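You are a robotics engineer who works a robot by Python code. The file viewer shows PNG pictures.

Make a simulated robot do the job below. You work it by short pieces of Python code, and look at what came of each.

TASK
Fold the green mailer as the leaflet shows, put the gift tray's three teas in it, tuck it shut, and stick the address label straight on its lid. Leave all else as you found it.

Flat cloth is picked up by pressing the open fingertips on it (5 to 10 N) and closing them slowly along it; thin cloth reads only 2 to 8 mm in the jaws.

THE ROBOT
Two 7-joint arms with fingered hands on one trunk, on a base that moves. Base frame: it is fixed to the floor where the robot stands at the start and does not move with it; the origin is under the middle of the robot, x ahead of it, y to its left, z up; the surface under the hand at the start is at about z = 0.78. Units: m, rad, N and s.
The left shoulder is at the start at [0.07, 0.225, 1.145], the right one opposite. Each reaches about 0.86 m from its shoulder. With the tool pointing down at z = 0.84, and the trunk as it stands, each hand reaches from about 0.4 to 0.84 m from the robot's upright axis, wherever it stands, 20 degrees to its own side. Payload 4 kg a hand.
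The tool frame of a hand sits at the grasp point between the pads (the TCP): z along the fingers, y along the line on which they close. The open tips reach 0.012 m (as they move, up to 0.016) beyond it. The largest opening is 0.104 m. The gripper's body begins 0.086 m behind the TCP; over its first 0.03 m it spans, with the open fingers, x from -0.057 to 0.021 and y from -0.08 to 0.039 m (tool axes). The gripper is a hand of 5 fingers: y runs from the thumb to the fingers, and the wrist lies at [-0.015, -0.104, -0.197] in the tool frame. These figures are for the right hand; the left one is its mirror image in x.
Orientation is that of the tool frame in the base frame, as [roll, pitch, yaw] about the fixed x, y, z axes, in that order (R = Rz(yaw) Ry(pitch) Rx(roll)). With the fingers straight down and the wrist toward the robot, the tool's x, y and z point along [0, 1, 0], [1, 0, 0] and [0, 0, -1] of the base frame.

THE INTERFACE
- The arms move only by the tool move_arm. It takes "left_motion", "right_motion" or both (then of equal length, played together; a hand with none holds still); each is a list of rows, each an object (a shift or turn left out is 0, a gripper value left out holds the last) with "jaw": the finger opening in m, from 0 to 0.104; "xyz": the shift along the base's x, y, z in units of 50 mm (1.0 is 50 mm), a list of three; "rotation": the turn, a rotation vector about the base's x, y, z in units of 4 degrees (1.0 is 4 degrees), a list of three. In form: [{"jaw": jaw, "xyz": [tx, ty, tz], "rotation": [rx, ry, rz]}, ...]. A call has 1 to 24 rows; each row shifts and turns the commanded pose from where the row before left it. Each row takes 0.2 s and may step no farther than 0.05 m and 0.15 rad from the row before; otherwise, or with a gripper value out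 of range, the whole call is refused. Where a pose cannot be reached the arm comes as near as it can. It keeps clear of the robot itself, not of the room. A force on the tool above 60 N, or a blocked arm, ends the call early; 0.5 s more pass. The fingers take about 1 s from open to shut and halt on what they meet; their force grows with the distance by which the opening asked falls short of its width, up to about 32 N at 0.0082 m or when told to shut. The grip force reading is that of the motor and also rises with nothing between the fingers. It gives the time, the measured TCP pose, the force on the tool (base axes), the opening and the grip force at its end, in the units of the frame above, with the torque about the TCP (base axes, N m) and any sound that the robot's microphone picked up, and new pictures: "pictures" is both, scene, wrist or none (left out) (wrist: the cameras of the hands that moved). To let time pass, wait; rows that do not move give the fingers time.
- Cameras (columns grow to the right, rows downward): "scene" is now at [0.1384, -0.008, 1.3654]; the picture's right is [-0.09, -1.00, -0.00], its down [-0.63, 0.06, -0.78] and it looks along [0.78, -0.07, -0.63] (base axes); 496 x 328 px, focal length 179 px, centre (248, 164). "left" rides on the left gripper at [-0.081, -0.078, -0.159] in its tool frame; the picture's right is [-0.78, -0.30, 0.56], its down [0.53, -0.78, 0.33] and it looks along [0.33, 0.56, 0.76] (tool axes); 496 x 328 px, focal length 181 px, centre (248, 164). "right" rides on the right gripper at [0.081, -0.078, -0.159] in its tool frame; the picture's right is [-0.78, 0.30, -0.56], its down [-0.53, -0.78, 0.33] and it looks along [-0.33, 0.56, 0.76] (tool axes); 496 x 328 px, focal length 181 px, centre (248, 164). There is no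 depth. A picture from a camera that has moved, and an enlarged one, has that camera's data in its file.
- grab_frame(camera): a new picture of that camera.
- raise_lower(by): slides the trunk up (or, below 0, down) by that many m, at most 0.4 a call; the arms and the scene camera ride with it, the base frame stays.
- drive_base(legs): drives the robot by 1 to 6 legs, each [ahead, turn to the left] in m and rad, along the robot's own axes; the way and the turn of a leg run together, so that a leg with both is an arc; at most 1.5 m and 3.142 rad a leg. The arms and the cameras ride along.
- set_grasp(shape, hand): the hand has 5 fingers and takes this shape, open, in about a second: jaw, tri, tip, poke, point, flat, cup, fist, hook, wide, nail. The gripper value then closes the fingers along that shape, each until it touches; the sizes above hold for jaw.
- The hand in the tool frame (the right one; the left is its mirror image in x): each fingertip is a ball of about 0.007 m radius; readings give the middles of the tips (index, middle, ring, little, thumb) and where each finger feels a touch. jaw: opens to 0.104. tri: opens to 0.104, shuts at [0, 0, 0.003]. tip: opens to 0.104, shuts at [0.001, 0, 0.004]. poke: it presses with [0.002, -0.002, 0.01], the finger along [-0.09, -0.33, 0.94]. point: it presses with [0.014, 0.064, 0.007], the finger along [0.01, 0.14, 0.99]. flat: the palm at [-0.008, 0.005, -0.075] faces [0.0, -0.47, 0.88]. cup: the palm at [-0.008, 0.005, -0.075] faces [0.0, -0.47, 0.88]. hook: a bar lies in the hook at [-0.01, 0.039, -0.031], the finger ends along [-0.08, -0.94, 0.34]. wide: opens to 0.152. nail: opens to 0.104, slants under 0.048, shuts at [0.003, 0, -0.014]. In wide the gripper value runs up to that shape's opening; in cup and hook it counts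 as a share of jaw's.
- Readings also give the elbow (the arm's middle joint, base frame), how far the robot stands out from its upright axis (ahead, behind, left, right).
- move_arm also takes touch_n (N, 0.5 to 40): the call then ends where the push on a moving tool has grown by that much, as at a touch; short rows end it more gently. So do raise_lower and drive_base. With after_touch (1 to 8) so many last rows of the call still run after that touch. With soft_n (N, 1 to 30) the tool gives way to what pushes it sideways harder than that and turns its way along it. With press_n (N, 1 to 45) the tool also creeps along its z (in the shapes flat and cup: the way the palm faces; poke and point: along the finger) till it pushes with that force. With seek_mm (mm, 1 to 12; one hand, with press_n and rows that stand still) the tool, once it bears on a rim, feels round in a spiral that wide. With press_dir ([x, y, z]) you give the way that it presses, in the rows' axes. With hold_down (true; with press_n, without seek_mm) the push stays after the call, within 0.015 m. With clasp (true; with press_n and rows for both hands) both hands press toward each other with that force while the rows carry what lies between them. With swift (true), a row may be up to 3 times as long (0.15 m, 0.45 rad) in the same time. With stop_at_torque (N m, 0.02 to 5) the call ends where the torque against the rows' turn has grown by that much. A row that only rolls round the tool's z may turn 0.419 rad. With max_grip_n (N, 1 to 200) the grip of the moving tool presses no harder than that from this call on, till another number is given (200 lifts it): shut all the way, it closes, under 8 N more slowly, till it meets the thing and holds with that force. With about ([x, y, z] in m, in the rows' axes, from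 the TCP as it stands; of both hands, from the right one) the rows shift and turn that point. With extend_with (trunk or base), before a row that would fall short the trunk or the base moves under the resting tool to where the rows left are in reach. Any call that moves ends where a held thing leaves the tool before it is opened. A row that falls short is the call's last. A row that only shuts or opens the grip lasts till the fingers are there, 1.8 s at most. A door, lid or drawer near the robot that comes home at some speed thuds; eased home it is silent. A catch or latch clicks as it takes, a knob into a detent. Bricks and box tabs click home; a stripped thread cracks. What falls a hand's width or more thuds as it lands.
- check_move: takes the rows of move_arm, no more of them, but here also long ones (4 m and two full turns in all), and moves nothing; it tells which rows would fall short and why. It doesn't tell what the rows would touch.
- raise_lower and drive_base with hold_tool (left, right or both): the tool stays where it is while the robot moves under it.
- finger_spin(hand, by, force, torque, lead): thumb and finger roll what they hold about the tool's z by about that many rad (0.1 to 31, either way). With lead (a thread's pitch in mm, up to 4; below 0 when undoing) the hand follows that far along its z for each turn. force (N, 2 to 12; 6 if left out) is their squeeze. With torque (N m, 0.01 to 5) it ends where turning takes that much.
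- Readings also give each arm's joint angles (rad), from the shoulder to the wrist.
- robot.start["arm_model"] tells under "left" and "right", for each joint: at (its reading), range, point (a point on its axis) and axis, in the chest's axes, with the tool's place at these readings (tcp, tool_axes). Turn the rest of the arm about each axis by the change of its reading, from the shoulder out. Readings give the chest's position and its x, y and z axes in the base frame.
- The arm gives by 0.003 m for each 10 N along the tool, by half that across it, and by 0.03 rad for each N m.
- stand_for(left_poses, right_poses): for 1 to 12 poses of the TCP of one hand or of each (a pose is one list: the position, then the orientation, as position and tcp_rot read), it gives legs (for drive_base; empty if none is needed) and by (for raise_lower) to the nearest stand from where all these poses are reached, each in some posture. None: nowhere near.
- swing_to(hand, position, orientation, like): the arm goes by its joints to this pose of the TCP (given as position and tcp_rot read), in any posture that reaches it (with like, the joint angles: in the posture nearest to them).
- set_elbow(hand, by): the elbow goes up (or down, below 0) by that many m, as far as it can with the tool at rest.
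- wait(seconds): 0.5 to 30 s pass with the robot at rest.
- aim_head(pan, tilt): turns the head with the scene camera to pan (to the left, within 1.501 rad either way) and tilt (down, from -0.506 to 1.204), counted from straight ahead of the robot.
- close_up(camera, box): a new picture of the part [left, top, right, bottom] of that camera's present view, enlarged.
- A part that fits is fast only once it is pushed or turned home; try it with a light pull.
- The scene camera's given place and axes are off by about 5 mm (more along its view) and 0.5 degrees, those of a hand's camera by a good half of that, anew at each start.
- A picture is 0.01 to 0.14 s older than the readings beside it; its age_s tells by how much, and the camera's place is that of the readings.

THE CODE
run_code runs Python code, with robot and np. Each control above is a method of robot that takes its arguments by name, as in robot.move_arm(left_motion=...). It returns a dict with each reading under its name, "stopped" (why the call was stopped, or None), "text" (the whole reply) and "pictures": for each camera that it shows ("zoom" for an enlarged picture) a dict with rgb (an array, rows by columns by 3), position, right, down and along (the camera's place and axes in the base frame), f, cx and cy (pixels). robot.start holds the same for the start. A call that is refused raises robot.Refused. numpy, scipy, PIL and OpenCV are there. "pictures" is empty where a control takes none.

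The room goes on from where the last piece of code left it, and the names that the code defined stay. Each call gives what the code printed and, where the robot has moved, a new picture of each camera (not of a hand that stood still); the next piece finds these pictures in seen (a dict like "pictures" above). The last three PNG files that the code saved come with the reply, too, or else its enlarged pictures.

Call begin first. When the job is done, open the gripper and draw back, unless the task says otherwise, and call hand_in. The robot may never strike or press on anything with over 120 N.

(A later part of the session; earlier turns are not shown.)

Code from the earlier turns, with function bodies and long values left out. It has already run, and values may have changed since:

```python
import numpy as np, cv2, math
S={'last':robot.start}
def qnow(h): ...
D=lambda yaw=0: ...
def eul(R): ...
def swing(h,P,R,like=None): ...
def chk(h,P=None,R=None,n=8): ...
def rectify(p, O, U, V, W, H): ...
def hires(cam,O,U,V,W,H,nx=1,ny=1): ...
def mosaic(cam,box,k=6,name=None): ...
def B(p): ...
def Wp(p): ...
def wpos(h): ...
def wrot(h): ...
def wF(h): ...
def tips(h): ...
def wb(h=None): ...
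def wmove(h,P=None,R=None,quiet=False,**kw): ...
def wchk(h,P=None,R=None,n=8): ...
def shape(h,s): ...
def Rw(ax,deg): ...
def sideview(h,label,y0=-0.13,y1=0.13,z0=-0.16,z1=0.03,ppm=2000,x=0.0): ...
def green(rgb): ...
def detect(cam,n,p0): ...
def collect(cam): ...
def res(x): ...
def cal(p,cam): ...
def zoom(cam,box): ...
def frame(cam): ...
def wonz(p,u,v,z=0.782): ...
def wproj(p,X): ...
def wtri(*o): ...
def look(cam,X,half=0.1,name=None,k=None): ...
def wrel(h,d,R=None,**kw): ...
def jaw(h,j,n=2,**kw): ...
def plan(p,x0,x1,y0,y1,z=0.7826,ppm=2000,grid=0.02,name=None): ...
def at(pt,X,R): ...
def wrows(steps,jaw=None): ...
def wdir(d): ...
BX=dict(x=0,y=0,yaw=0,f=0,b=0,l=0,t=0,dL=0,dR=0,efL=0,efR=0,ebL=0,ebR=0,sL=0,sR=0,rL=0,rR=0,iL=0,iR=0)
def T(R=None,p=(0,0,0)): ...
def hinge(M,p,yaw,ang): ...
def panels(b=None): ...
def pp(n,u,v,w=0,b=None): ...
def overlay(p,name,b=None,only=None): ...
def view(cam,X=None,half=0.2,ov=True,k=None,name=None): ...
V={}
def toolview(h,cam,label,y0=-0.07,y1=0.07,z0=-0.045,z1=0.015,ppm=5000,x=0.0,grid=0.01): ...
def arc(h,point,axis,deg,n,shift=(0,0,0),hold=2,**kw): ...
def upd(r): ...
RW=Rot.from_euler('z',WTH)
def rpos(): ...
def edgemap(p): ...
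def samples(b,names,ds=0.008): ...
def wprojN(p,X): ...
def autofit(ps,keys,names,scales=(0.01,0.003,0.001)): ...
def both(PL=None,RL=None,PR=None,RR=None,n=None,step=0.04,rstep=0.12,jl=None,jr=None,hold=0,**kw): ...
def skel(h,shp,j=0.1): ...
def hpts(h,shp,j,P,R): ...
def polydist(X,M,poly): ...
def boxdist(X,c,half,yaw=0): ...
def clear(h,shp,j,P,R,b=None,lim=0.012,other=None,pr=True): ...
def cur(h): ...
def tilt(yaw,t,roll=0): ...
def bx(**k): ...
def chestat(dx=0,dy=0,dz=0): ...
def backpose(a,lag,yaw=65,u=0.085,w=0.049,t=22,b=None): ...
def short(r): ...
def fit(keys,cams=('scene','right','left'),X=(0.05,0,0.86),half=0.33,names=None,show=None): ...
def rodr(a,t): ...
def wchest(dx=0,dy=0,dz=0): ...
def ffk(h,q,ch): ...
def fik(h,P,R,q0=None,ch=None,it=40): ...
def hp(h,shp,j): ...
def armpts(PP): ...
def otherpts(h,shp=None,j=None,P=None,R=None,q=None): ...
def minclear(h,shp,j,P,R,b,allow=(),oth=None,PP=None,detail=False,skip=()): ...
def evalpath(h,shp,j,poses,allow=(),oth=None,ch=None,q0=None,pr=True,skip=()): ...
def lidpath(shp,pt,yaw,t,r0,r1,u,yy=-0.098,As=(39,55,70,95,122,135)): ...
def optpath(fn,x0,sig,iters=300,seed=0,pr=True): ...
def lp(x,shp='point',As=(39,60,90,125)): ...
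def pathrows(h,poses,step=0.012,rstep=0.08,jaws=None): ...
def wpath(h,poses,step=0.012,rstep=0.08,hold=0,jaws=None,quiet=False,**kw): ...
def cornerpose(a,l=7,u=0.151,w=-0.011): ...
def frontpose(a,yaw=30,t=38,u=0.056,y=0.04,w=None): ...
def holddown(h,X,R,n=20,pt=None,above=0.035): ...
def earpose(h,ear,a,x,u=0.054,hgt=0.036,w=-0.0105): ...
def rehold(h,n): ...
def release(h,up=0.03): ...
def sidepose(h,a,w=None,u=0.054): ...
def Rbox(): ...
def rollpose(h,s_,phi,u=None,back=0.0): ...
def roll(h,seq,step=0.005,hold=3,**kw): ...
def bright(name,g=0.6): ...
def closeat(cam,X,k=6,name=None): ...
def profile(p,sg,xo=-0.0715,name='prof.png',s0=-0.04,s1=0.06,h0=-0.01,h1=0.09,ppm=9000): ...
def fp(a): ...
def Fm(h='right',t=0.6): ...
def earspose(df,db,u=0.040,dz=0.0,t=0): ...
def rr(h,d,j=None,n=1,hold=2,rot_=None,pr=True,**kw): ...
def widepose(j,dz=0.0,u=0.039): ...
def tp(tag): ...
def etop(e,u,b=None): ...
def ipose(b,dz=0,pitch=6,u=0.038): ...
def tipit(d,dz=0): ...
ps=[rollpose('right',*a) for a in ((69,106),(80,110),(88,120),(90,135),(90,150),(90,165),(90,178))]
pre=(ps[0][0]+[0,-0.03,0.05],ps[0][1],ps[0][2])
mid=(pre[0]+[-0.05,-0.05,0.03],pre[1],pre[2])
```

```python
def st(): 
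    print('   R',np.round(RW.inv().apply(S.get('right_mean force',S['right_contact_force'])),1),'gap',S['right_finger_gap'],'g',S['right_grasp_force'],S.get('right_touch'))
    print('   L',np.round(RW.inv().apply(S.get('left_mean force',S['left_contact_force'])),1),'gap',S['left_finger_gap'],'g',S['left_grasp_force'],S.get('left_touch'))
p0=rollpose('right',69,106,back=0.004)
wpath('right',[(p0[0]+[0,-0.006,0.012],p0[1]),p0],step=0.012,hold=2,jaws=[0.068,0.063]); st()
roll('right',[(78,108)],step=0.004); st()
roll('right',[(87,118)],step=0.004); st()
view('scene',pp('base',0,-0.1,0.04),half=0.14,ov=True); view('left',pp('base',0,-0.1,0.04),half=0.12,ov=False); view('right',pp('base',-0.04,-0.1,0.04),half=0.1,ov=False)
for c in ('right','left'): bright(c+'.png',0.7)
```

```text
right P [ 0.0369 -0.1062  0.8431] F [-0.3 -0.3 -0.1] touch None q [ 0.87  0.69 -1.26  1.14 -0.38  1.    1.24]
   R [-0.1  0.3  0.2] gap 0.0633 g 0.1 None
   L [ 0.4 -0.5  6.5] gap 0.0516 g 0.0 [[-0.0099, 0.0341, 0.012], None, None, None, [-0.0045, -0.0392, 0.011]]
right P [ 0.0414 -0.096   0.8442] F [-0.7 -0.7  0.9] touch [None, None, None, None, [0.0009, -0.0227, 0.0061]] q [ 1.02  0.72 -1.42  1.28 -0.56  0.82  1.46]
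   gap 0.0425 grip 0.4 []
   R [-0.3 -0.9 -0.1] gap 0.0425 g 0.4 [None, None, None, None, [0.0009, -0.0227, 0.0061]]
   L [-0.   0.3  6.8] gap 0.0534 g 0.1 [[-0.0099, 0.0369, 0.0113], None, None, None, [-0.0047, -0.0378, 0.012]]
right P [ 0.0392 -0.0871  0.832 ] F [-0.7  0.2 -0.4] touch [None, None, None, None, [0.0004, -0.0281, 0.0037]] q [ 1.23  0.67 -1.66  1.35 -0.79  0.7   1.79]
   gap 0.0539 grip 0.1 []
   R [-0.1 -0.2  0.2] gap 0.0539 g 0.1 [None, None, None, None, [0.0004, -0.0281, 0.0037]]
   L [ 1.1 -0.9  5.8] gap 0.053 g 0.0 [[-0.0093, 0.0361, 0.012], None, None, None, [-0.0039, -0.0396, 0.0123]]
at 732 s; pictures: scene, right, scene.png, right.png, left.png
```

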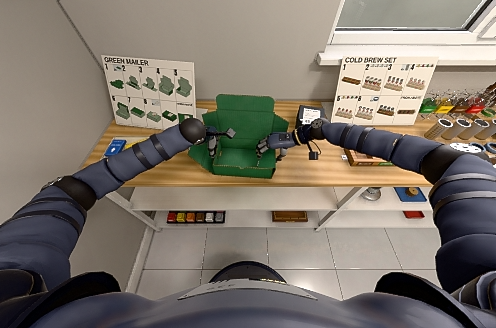

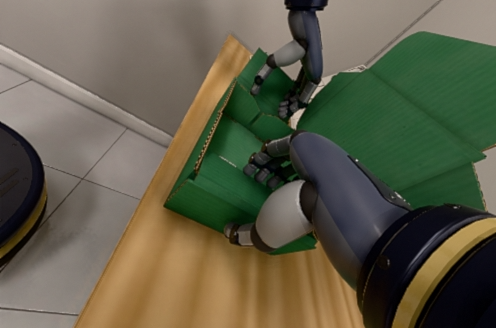

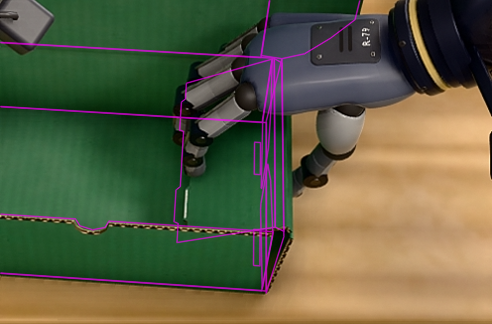

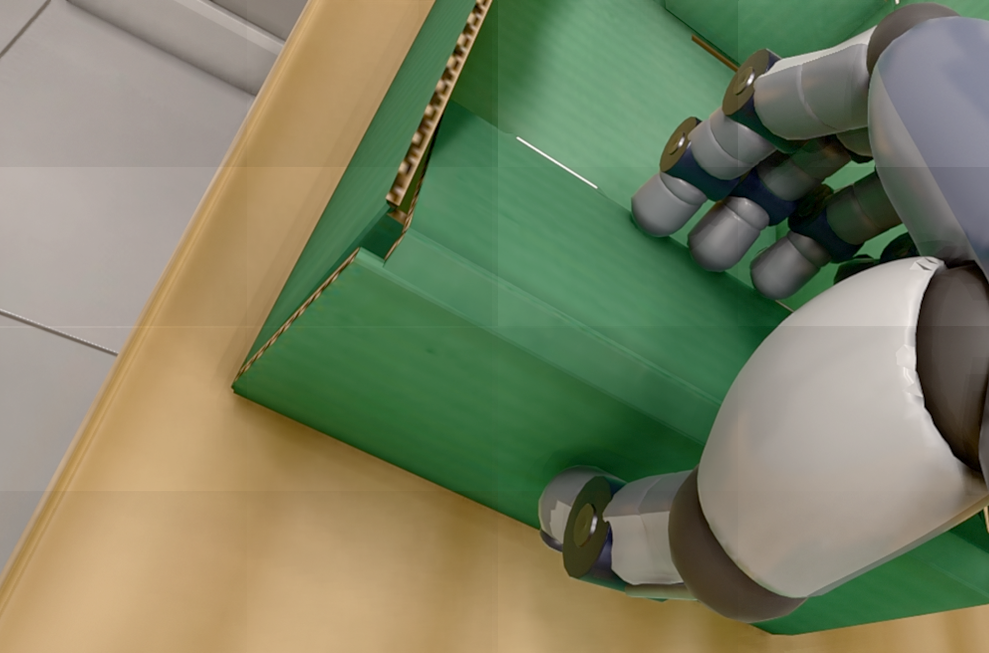

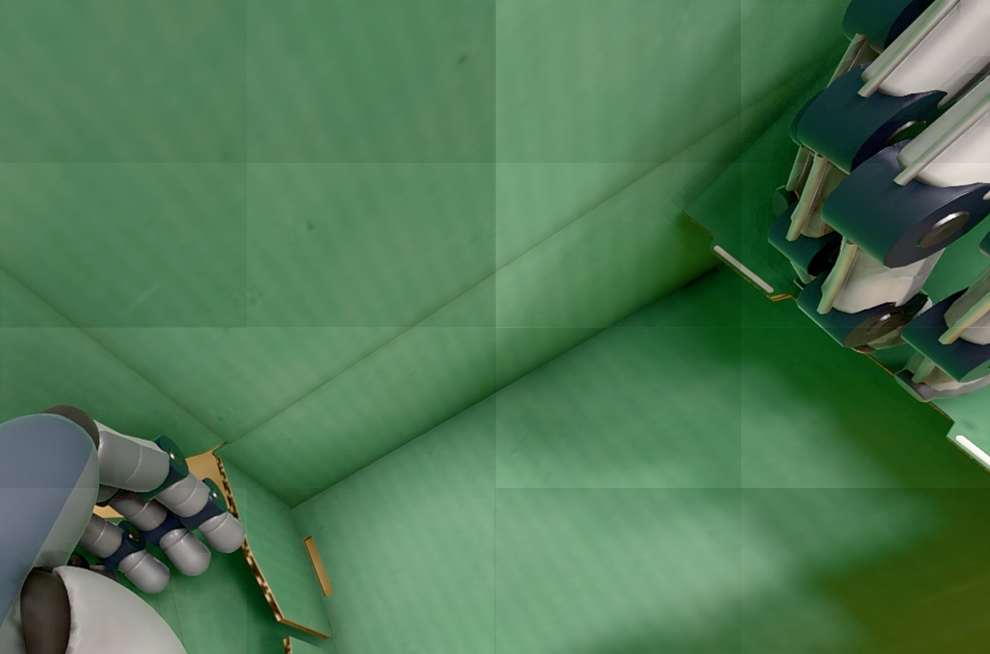

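```python
roll('right',[(91,132,0.047)],step=0.004); st()
if np.linalg.norm(wF('right'))<8:
    roll('right',[(91,148,0.046)],step=0.004); st()
view('scene',pp('base',0,-0.1,0.04),half=0.14,ov=True); view('left',pp('base',0,-0.1,0.04),half=0.12,ov=False); view('right',pp('base',-0.04,-0.1,0.04),half=0.1,ov=False)
for c in ('right','left'): bright(c+'.png',0.7)
```

```text
right P [ 0.0438 -0.0874  0.8276] F [-0.4 -2.1  1.6] touch [[0.0051, 0.0203, 0.0081], None, [-0.028, 0.0182, 0.0048], None, [0.0001, -0.0211, 0.0044]] q [ 1.33  0.63 -1.78  1.36 -0.89  0.68  1.94]
   gap 0.0395 grip 1.8 []
   R [-0.3 -2.1  0.4] gap 0.0395 g 1.8 [[0.0051, 0.0203, 0.0081], None, [-0.028, 0.0182, 0.0048], None, [0.0001, -0.0211, 0.0044]]
   L [ 1.  -0.   5.9] gap 0.0527 g 0.1 [[-0.0089, 0.035, 0.0123], None, None, None, [-0.003, -0.0395, 0.012]]
right P [ 0.0415 -0.0902  0.8213] F [1.  1.8 5.7] touch [[0.0056, 0.0199, 0.0071], [-0.013, 0.0209, 0.0093], [-0.0297, 0.0203, 0.0057], None, [0.0005, -0.0167, 0.004]] q [ 1.4   0.58 -1.87  1.37 -1.    0.68  2.1 ]
   gap 0.036 grip 4.7 []
   R [2.1 0.3 6.3] gap 0.036 g 4.7 [[0.0056, 0.0199, 0.0071], [-0.013, 0.0209, 0.0093], [-0.0297, 0.0203, 0.0057], None, [0.0005, -0.0167, 0.004]]
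   L [0.6 0.  6.4] gap 0.0541 g 0.2 [[-0.0085, 0.0369, 0.011], None, None, None, [-0.0035, -0.0386, 0.0124]]
at 735 s; pictures: scene, right, scene.png, right.png, left.png
```

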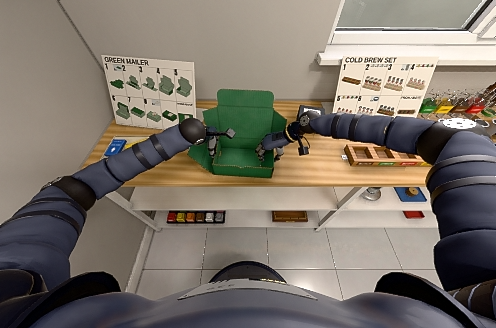

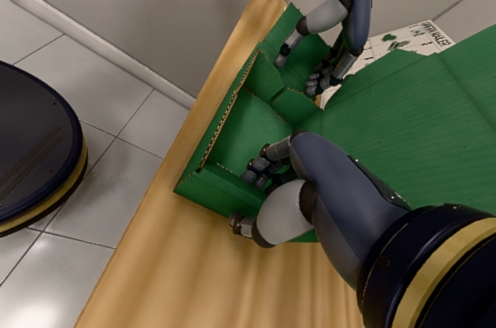

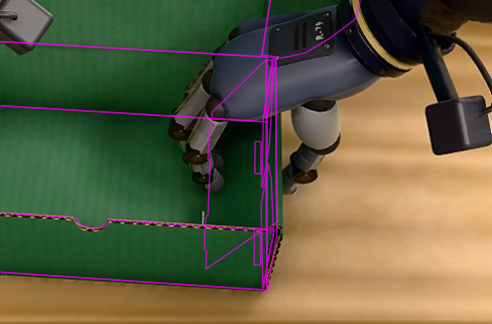

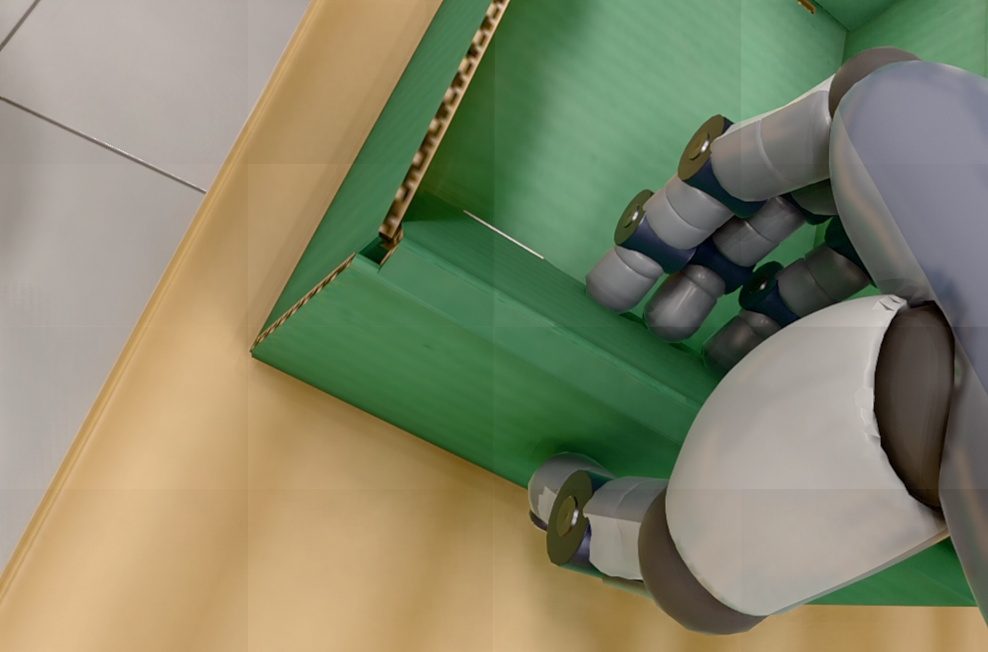

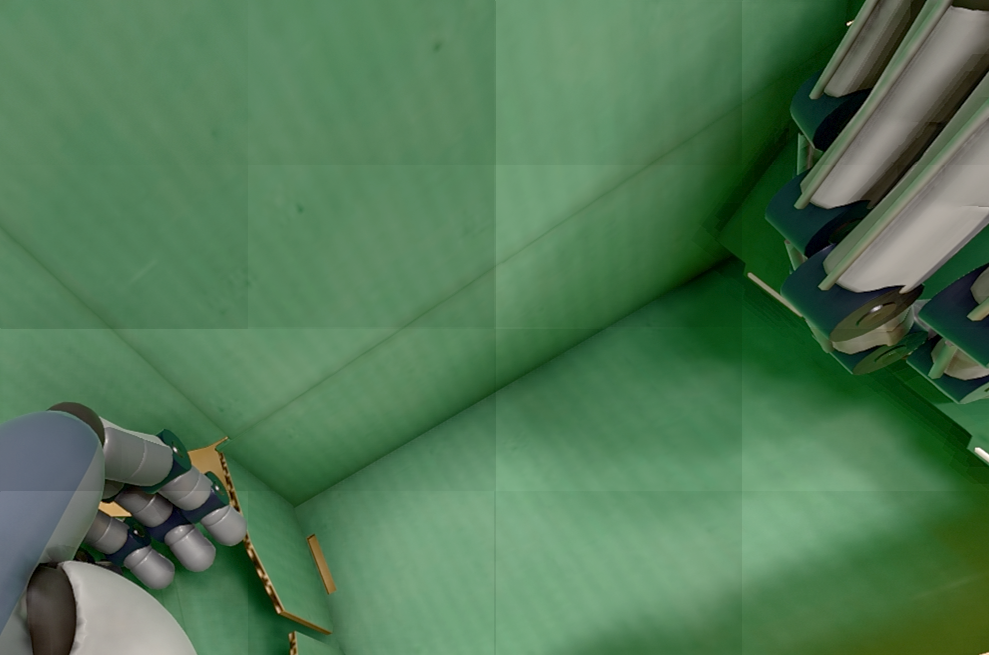

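```python
ey=Rbox().apply([0,1,0])
rr('right',-0.003*ey+[0,0,0.001],j=0.026,n=2,hold=4,pr=False); st()
view('scene',half=0.3,ov=True); view('left',pp('base',0,-0.1,0.04),half=0.12,ov=False); view('right',pp('base',-0.06,-0.11,0.05),half=0.05,ov=False)
for c in ('right','left'): bright(c+'.png',0.7)
```

```text
R [1.1 3.5 3.2] gap 0.0332 g 5.3 [[0.0064, 0.0204, 0.0062], [-0.0127, 0.022, 0.0096], [-0.0283, 0.0186, 0.0033], None, [0.0002, -0.0159, 0.0029]]
   L [ 0.6 -0.2  6.5] gap 0.0524 g 0.0 [[-0.0099, 0.0336, 0.0119], None, None, None, None]
at 737 s; pictures: scene, right, scene.png, right.png, left.png
```

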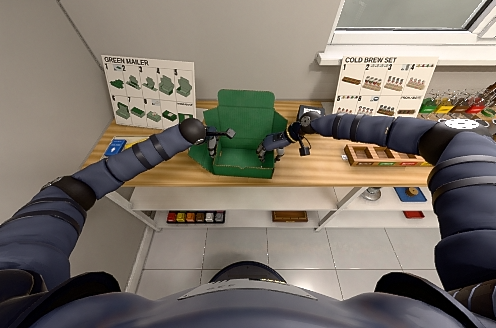

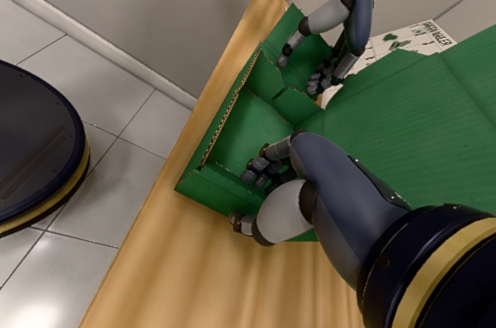

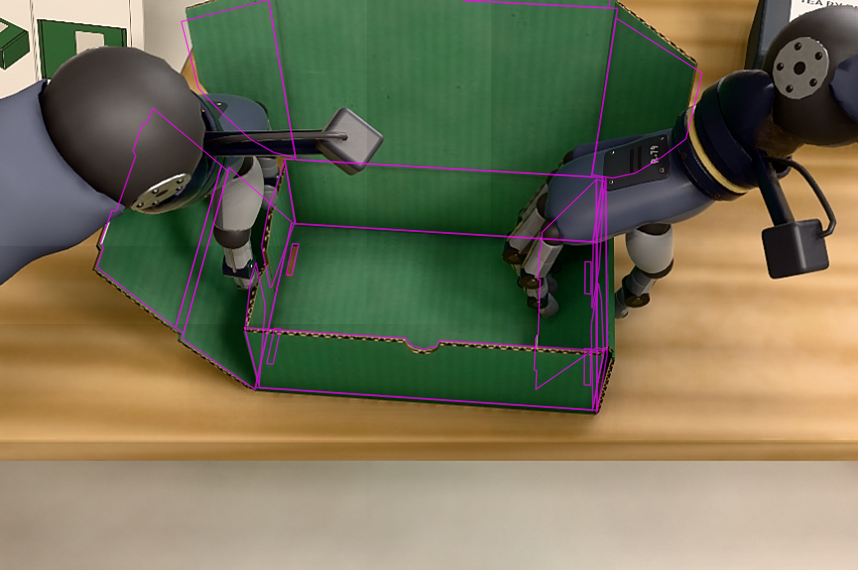

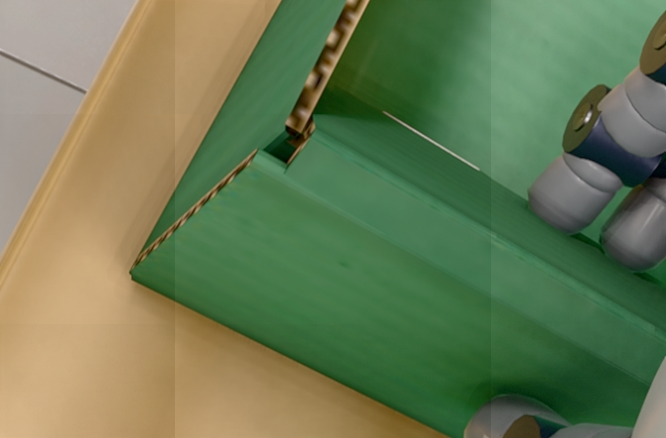

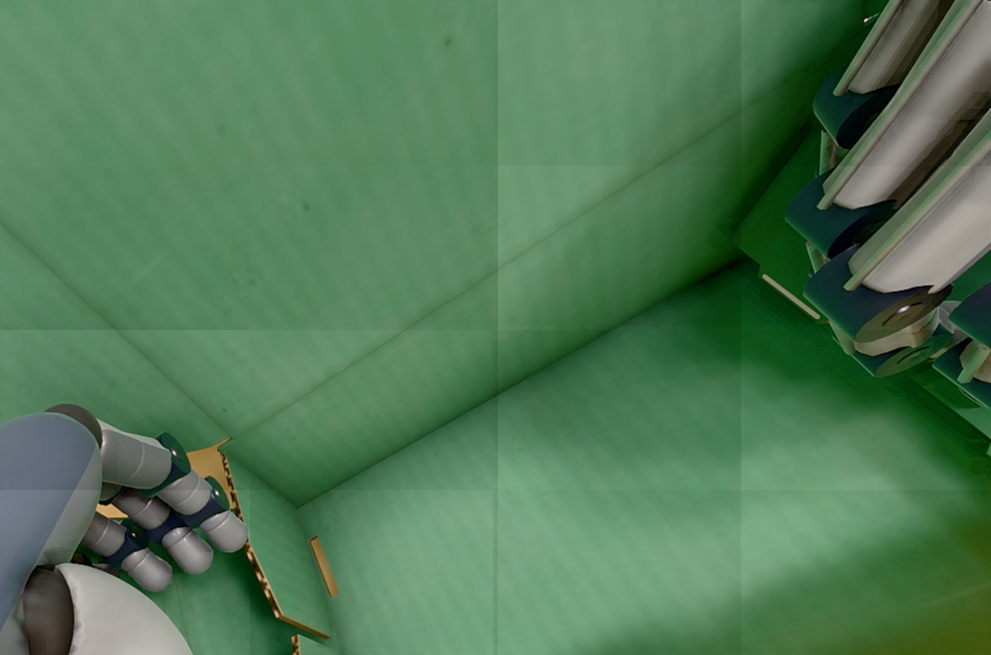

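```python
rr('right',0.003*ey,rot_=-5*ey,n=3,hold=3,pr=False); st()
rr('right',0.003*ey,n=2,hold=3,pr=False); st()
view('scene',half=0.3,ov=True); view('left',pp('base',0,-0.1,0.04),half=0.12,ov=False); view('right',pp('base',-0.06,-0.11,0.05),half=0.05,ov=False)
for c in ('right','left'): bright(c+'.png',0.7)
```

```text
R [-0.1 -1.4  3.8] gap 0.0287 g 13.0 [[0.0054, 0.016, 0.0048], [-0.0109, 0.0169, 0.0079], [-0.027, 0.0138, 0.0035], None, [-0.0003, -0.0161, 0.002]]
   L [-1.   0.3  6.9] gap 0.053 g 0.1 [[-0.0097, 0.0366, 0.0125], None, None, None, None]
   R [-1.  -3.6  3.3] gap 0.0283 g 12.8 [[0.006, 0.0154, 0.0064], [-0.0113, 0.0144, 0.0064], [-0.0268, 0.0114, 0.0025], None, [-0.0003, -0.0166, 0.0026]]
   L [-0.6  0.3  6.7] gap 0.0532 g 0.0 [[-0.0103, 0.0365, 0.0117], None, None, None, None]
at 740 s; pictures: scene, right, scene.png, right.png, left.png
```

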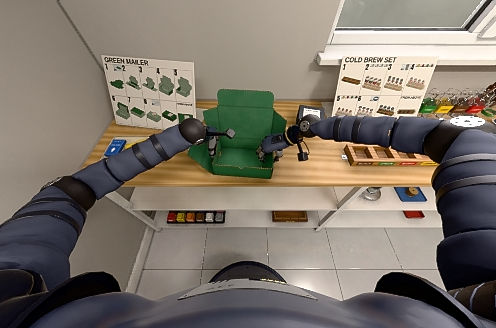

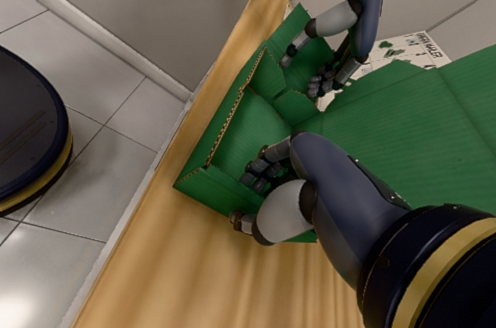

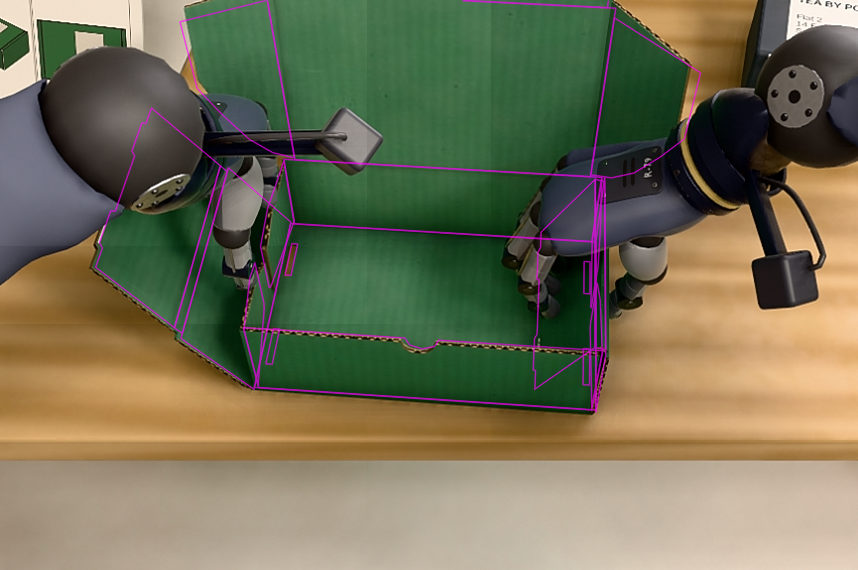

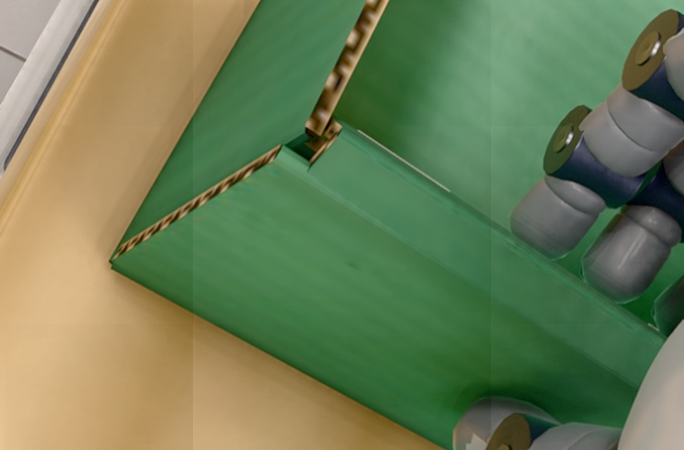

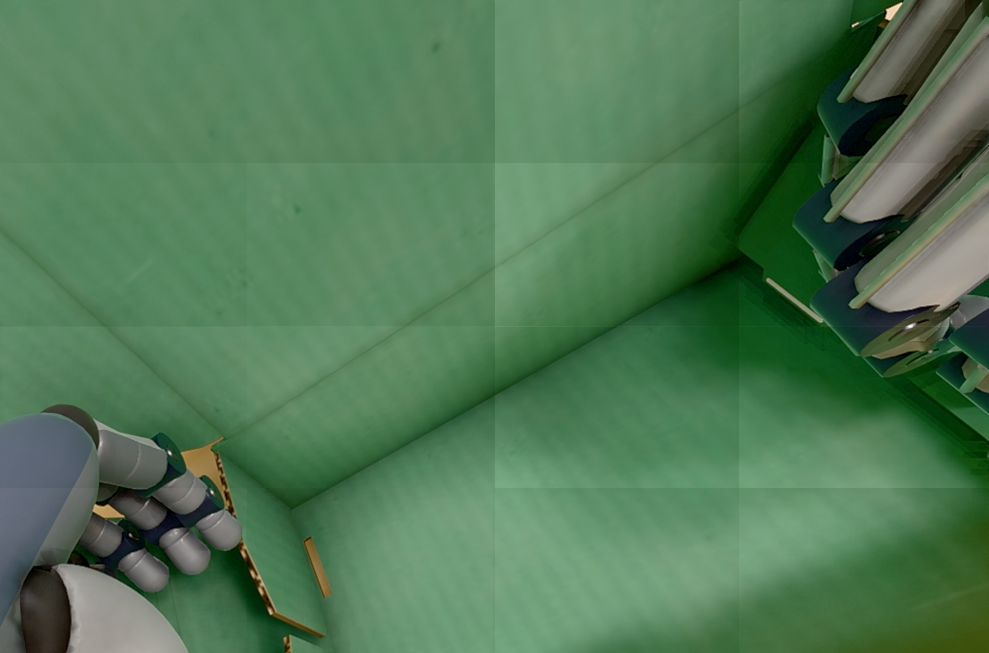

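```python
def boxray(p,u,v,axis,val):
    M=np.linalg.inv(panels()['base'][0]); o=Wp(p['position']); d=RW.inv().apply(np.array(p['along'])+np.array(p['right'])*(u-p['cx'])/p['f']+np.array(p['down'])*(v-p['cy'])/p['f'])
    o=(M@np.r_[o,1])[:3]; d=M[:3,:3]@d; return o+d*(val-o[axis])/d[axis]
pr_=V['right']
print('bottom corner',np.round(boxray(pr_,112,264,0,-0.0755),4))
print('outer top corner',np.round(boxray(pr_,282,146,0,-0.0755),4))
print('ridge outer',np.round(boxray(pr_,310,166,0,-0.0715),4),'ridge inner',np.round(boxray(pr_,340,124,0,-0.0715),4))
print('front wall corner',np.round(boxray(pr_,312,128,0,-0.074),4))
print('tab',np.round(boxray(pr_,360,130,0,-0.052),4),np.round(boxray(pr_,450,190,0,-0.026),4))
M=np.linalg.inv(panels()['base'][0])
for t in S['right_touch']:
    if t is not None: print(np.round((M@np.r_[wpos('right')+wrot('right').apply(t),1])[:3],4))
closeat('right',pp('base',-0.072,-0.113,0.066),k=12)
closeat('scene',pp('base',-0.072,-0.113,0.05),k=8)
view('scene',pp('base',0.07,-0.13,0.15),half=0.14,ov=False,name='sc2.png')
```

```text
bottom corner [-0.0755 -0.1082 -0.0124]
outer top corner [-0.0755 -0.1064  0.0551]
ridge outer [-0.0715 -0.1081  0.0576] ridge inner [-0.0715 -0.1025  0.0618]
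front wall corner [-0.074  -0.1038  0.0592]
tab [-0.052  -0.0716  0.0132] [-0.026  -0.0669  0.0053]
[-0.0191 -0.0824  0.0328]
[-0.0019 -0.084   0.0342]
[ 0.0132 -0.0876  0.0393]
[-0.0141 -0.1147  0.0361]
at 740 s; pictures: right.png, scene.png, sc2.png
```

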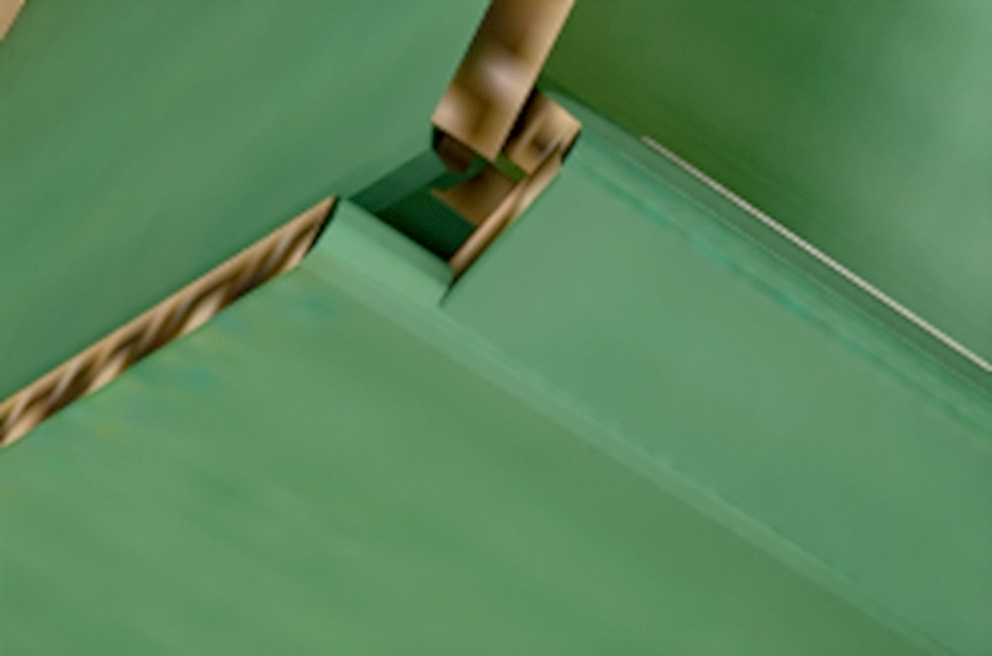

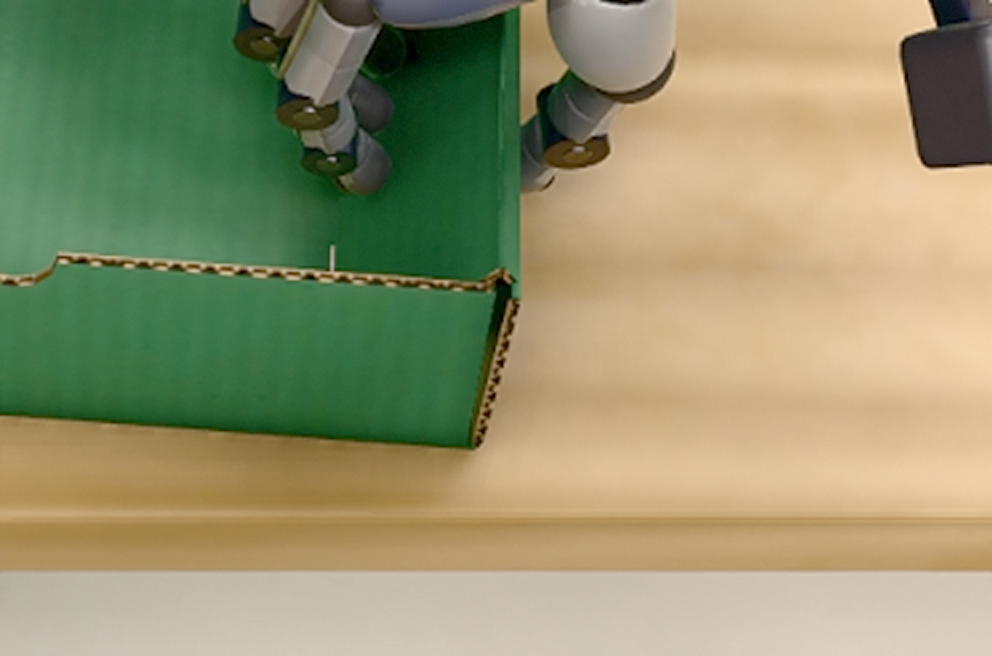

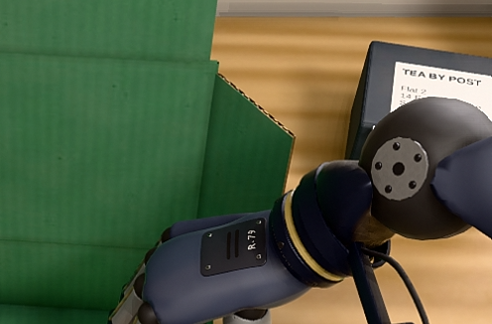

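```python
BX.update(sR=91,rR=53,iR=94,y=0.0085,dR=35)
fit(['x','y','yaw','f','b','l','dR'],show=['scene','left'])
view('left',pp('base',0.04,0.113,0.05),half=0.08,ov=True,name='l2.png')
```

```text
{'x': 0.0592, 'y': 0.0088, 'yaw': -4.941, 'f': 91.9321, 'b': 89.5927, 'l': -6.974, 'dR': 33.9606} inliers 0.33
at 740 s; pictures: scene.png, left.png, l2.png
```

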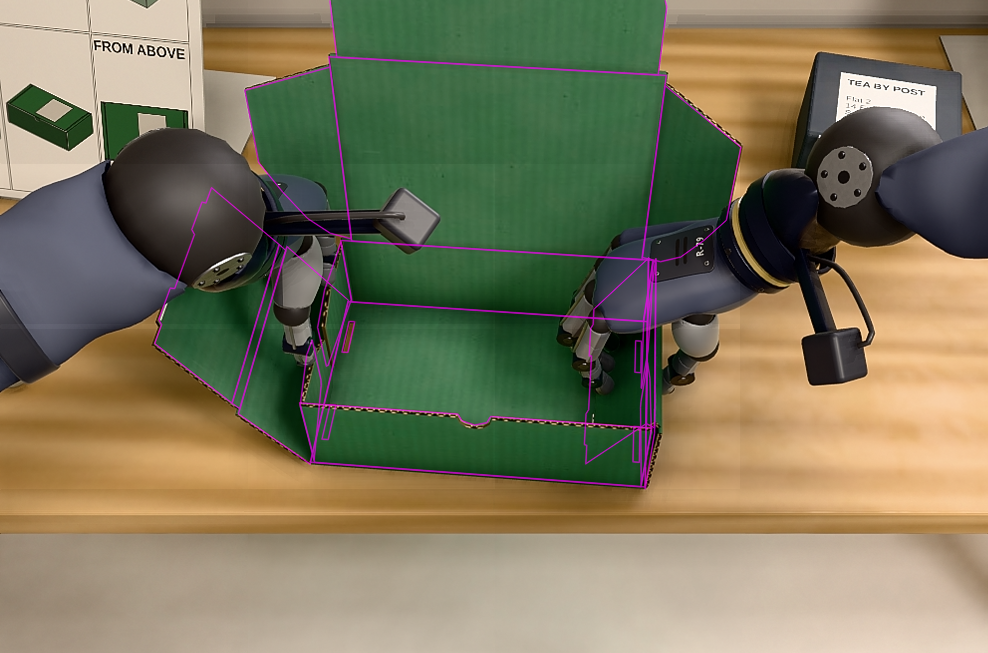

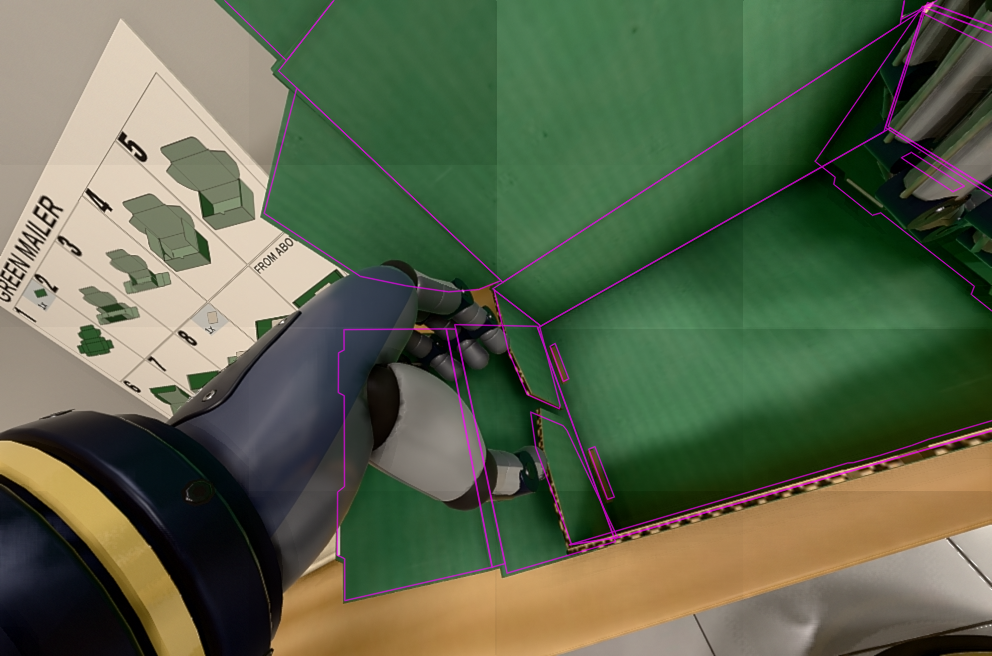

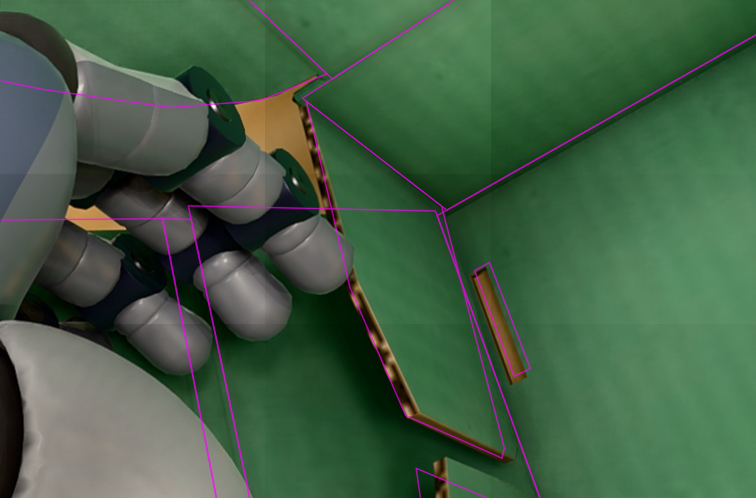

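```python
rr('right',-0.002*ey,j=0.020,n=2,hold=4,pr=False,max_grip_n=20); st()
upd(robot.wait(seconds=1)); st(); print(short(S['last']))
closeat('right',pp('base',-0.072,-0.113,0.066),k=12); view('left',pp('base',0,-0.1,0.04),half=0.12,ov=False); view('scene',half=0.3,ov=False)
```

```text
R [-0.4 -0.3  0. ] gap 0.0149 g 1.7 [[0.0066, 0.0089, 0.0042], None, None, [-0.0433, 0.006, -0.0114], None]
   L [0.8 0.2 6.4] gap 0.0528 g 0.2 [[-0.0098, 0.0355, 0.0118], None, None, None, [0.0052, -0.0375, 0.0108]]
   R [0.1 1.5 0.6] gap 0.0186 g 0.1 [[0.0056, 0.0124, 0.0062], [-0.0111, 0.0119, 0.0043], None, None, None]
   L [1.1 0.5 6.2] gap 0.0528 g 0.1 [[-0.01, 0.036, 0.0115], None, None, None, [0.0044, -0.0365, 0.0116]]
[]
at 743 s; pictures: scene, right, right.png, left.png, scene.png
```

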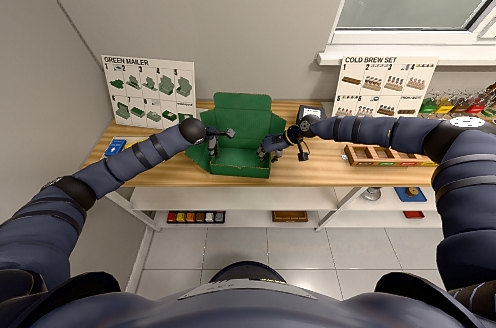

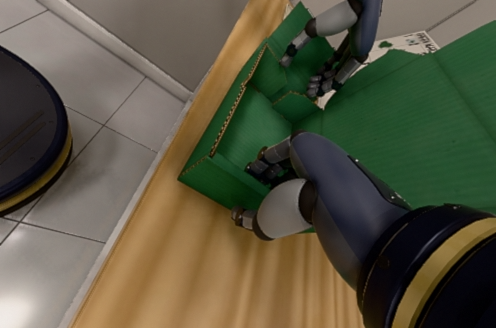

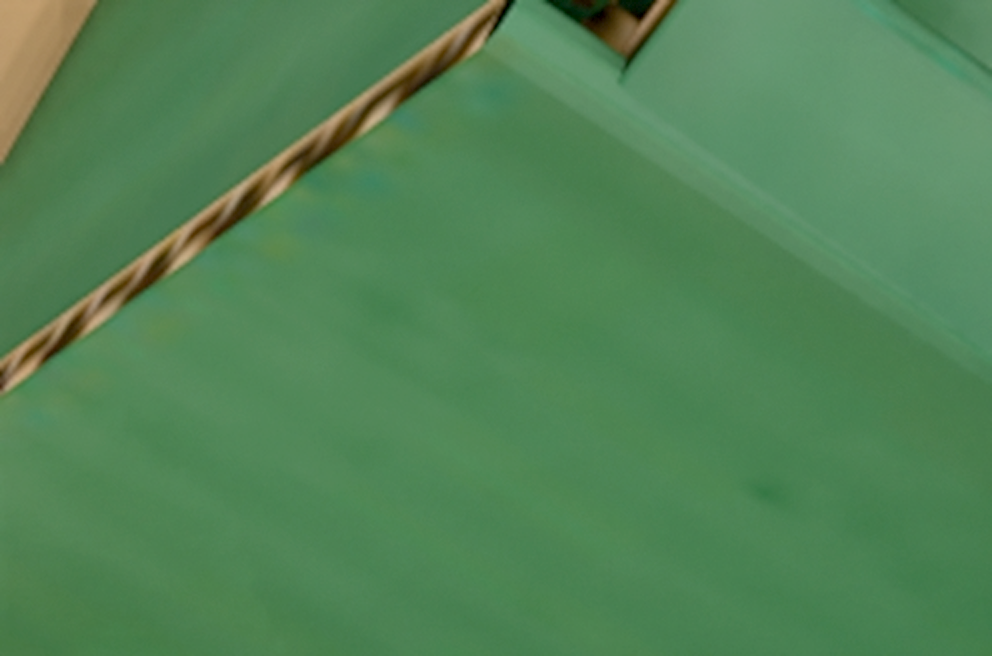

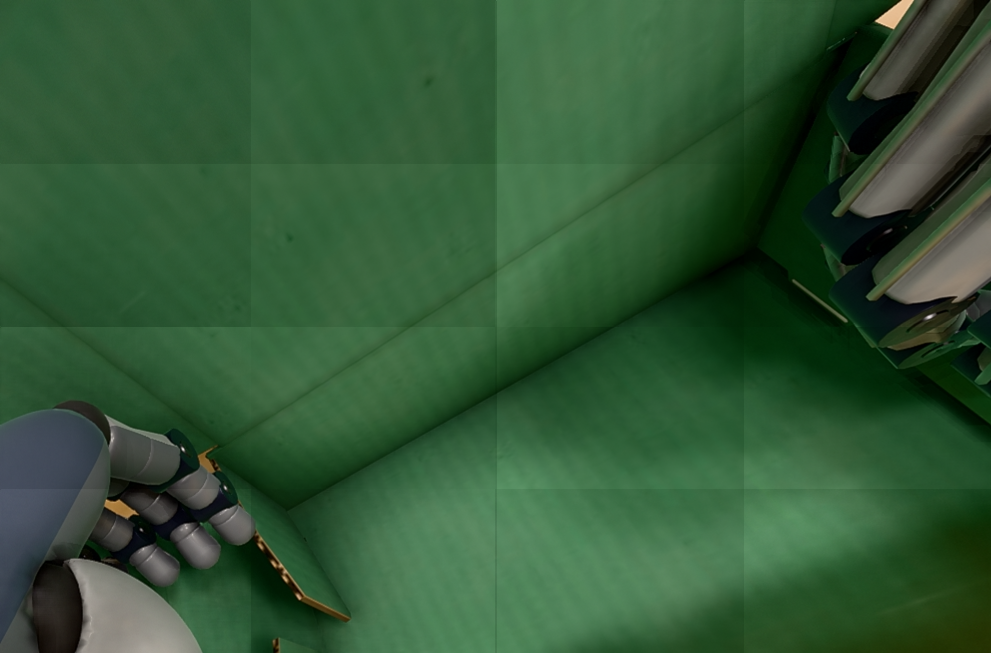

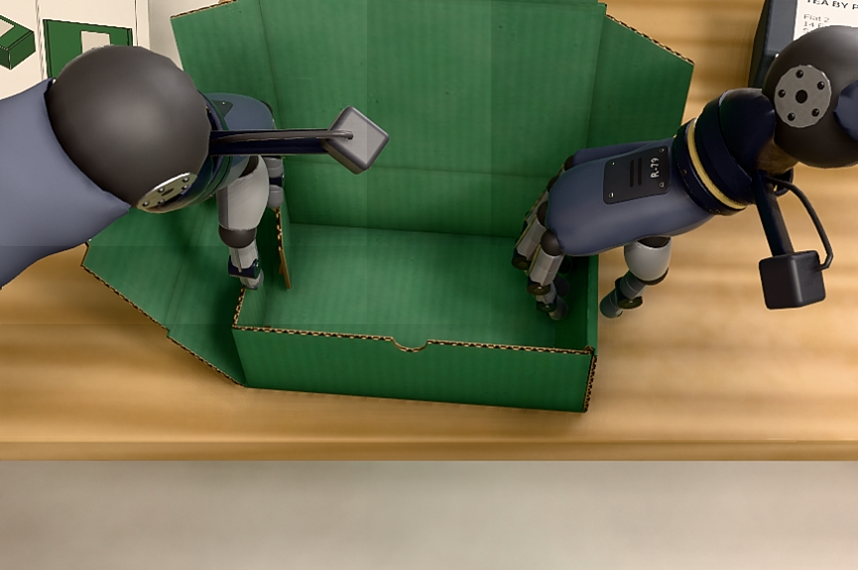

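```python
BX.update(sR=90,rR=75,iR=90,y=0.016,dR=25,l=0,efL=88,ebL=98)
fit(['x','y','yaw','f','b','l','dR'],show=['scene'])
M=np.linalg.inv(panels()['base'][0]); tobox=lambda X:(np.linalg.inv(panels()['base'][0])@np.r_[X,1])[:3]
print(np.round([tobox(t) for t in tips('right')],4), np.round(tobox(wpos('right')),4))
```

```text
{'x': 0.06, 'y': 0.0181, 'yaw': -5.1442, 'f': 91.8451, 'b': 90.3098, 'l': -0.8007, 'dR': 10.3221} inliers 0.30
[[-0.0159 -0.0918  0.0347]
 [ 0.0003 -0.0916  0.0354]
 [ 0.0172 -0.0932  0.0406]
 [ 0.0313 -0.092   0.0542]
 [-0.0105 -0.1278  0.0346]] [-0.0106 -0.1103  0.0381]
at 743 s; pictures: right.png, left.png, scene.png
```

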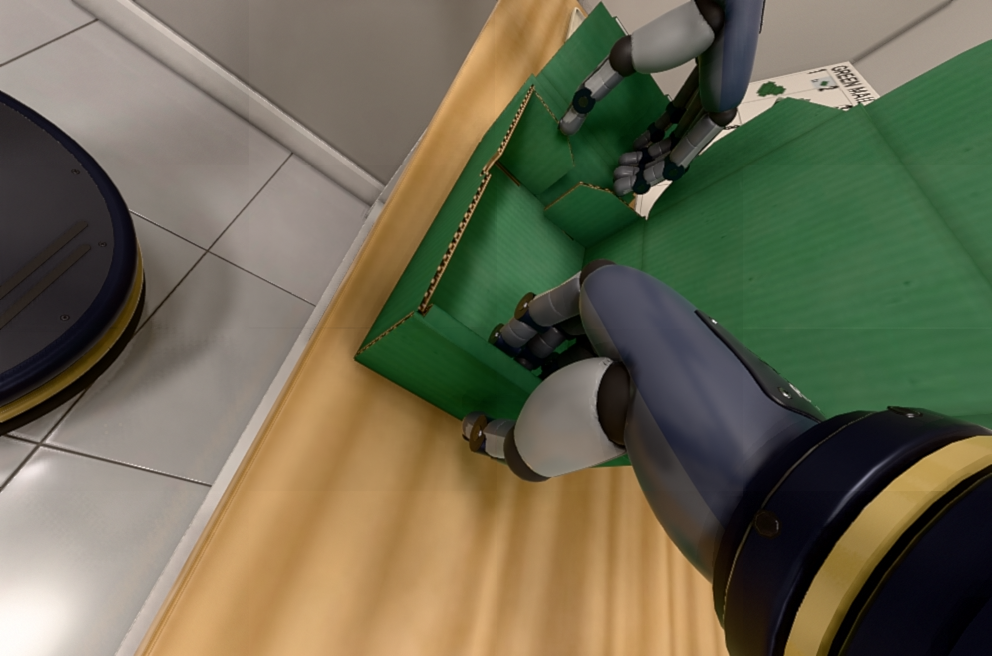

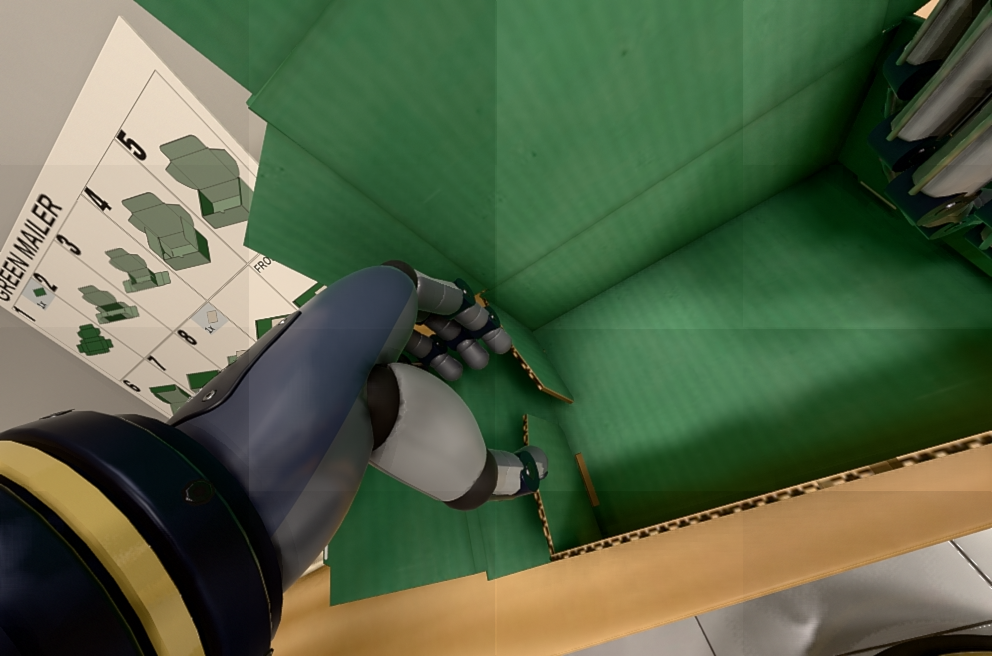

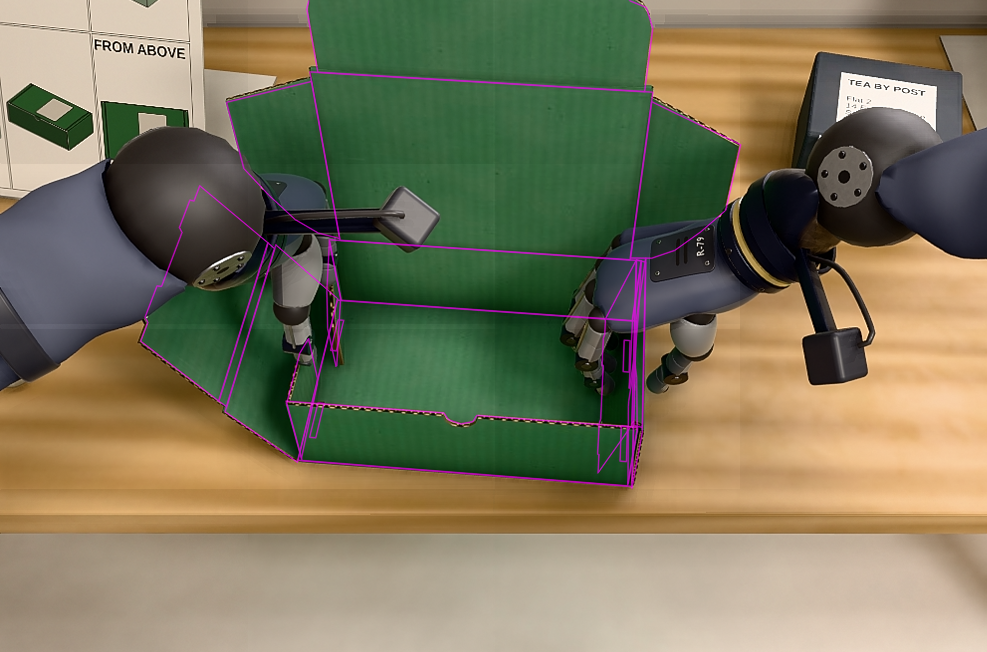

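```python
r=rr('right',-0.001*ey+[0,0,-0.003],j=0.0,n=2,hold=5,pr=False,max_grip_n=20); st(); print([l for l in r['text'].split('\n') if 'sound' in l or 'click' in l or 'hear' in l])
r=upd(robot.wait(seconds=1)); st(); print([l for l in r['text'].split('\n') if 'sound' in l or 'click' in l or 'hear' in l])
closeat('right',pp('base',-0.072,-0.113,0.06),k=6); view('left',pp('base',0,-0.1,0.04),half=0.12,ov=False); view('scene',half=0.3,ov=False); bright('left.png',0.6)
```

```text
R [-0.9 -1.9  0.3] gap 0.0108 g 20.4 [[0.0053, 0.0081, 0.0024], [-0.011, 0.0079, 0.0036], [-0.0274, 0.0078, -0.0002], [-0.0418, 0.0091, -0.0128], [-0.0007, -0.0021, 0.0015]]
   L [0.1 0.3 5.9] gap 0.0524 g 0.1 [[-0.0087, 0.0348, 0.0113], None, None, None, None]
[]
   R [-1.4 -1.6 -0. ] gap 0.0108 g 20.1 [[0.0055, 0.0074, 0.0034], [-0.0108, 0.0083, 0.0034], [-0.0269, 0.0078, 0.0003], [-0.042, 0.0093, -0.0132], [-0.0003, -0.0008, 0.0024]]
   L [-1.1  0.4  6. ] gap 0.0528 g 0.1 [[-0.009, 0.0348, 0.0124], None, None, None, None]
[]
at 746 s; pictures: scene, right, right.png, scene.png, left.png
```

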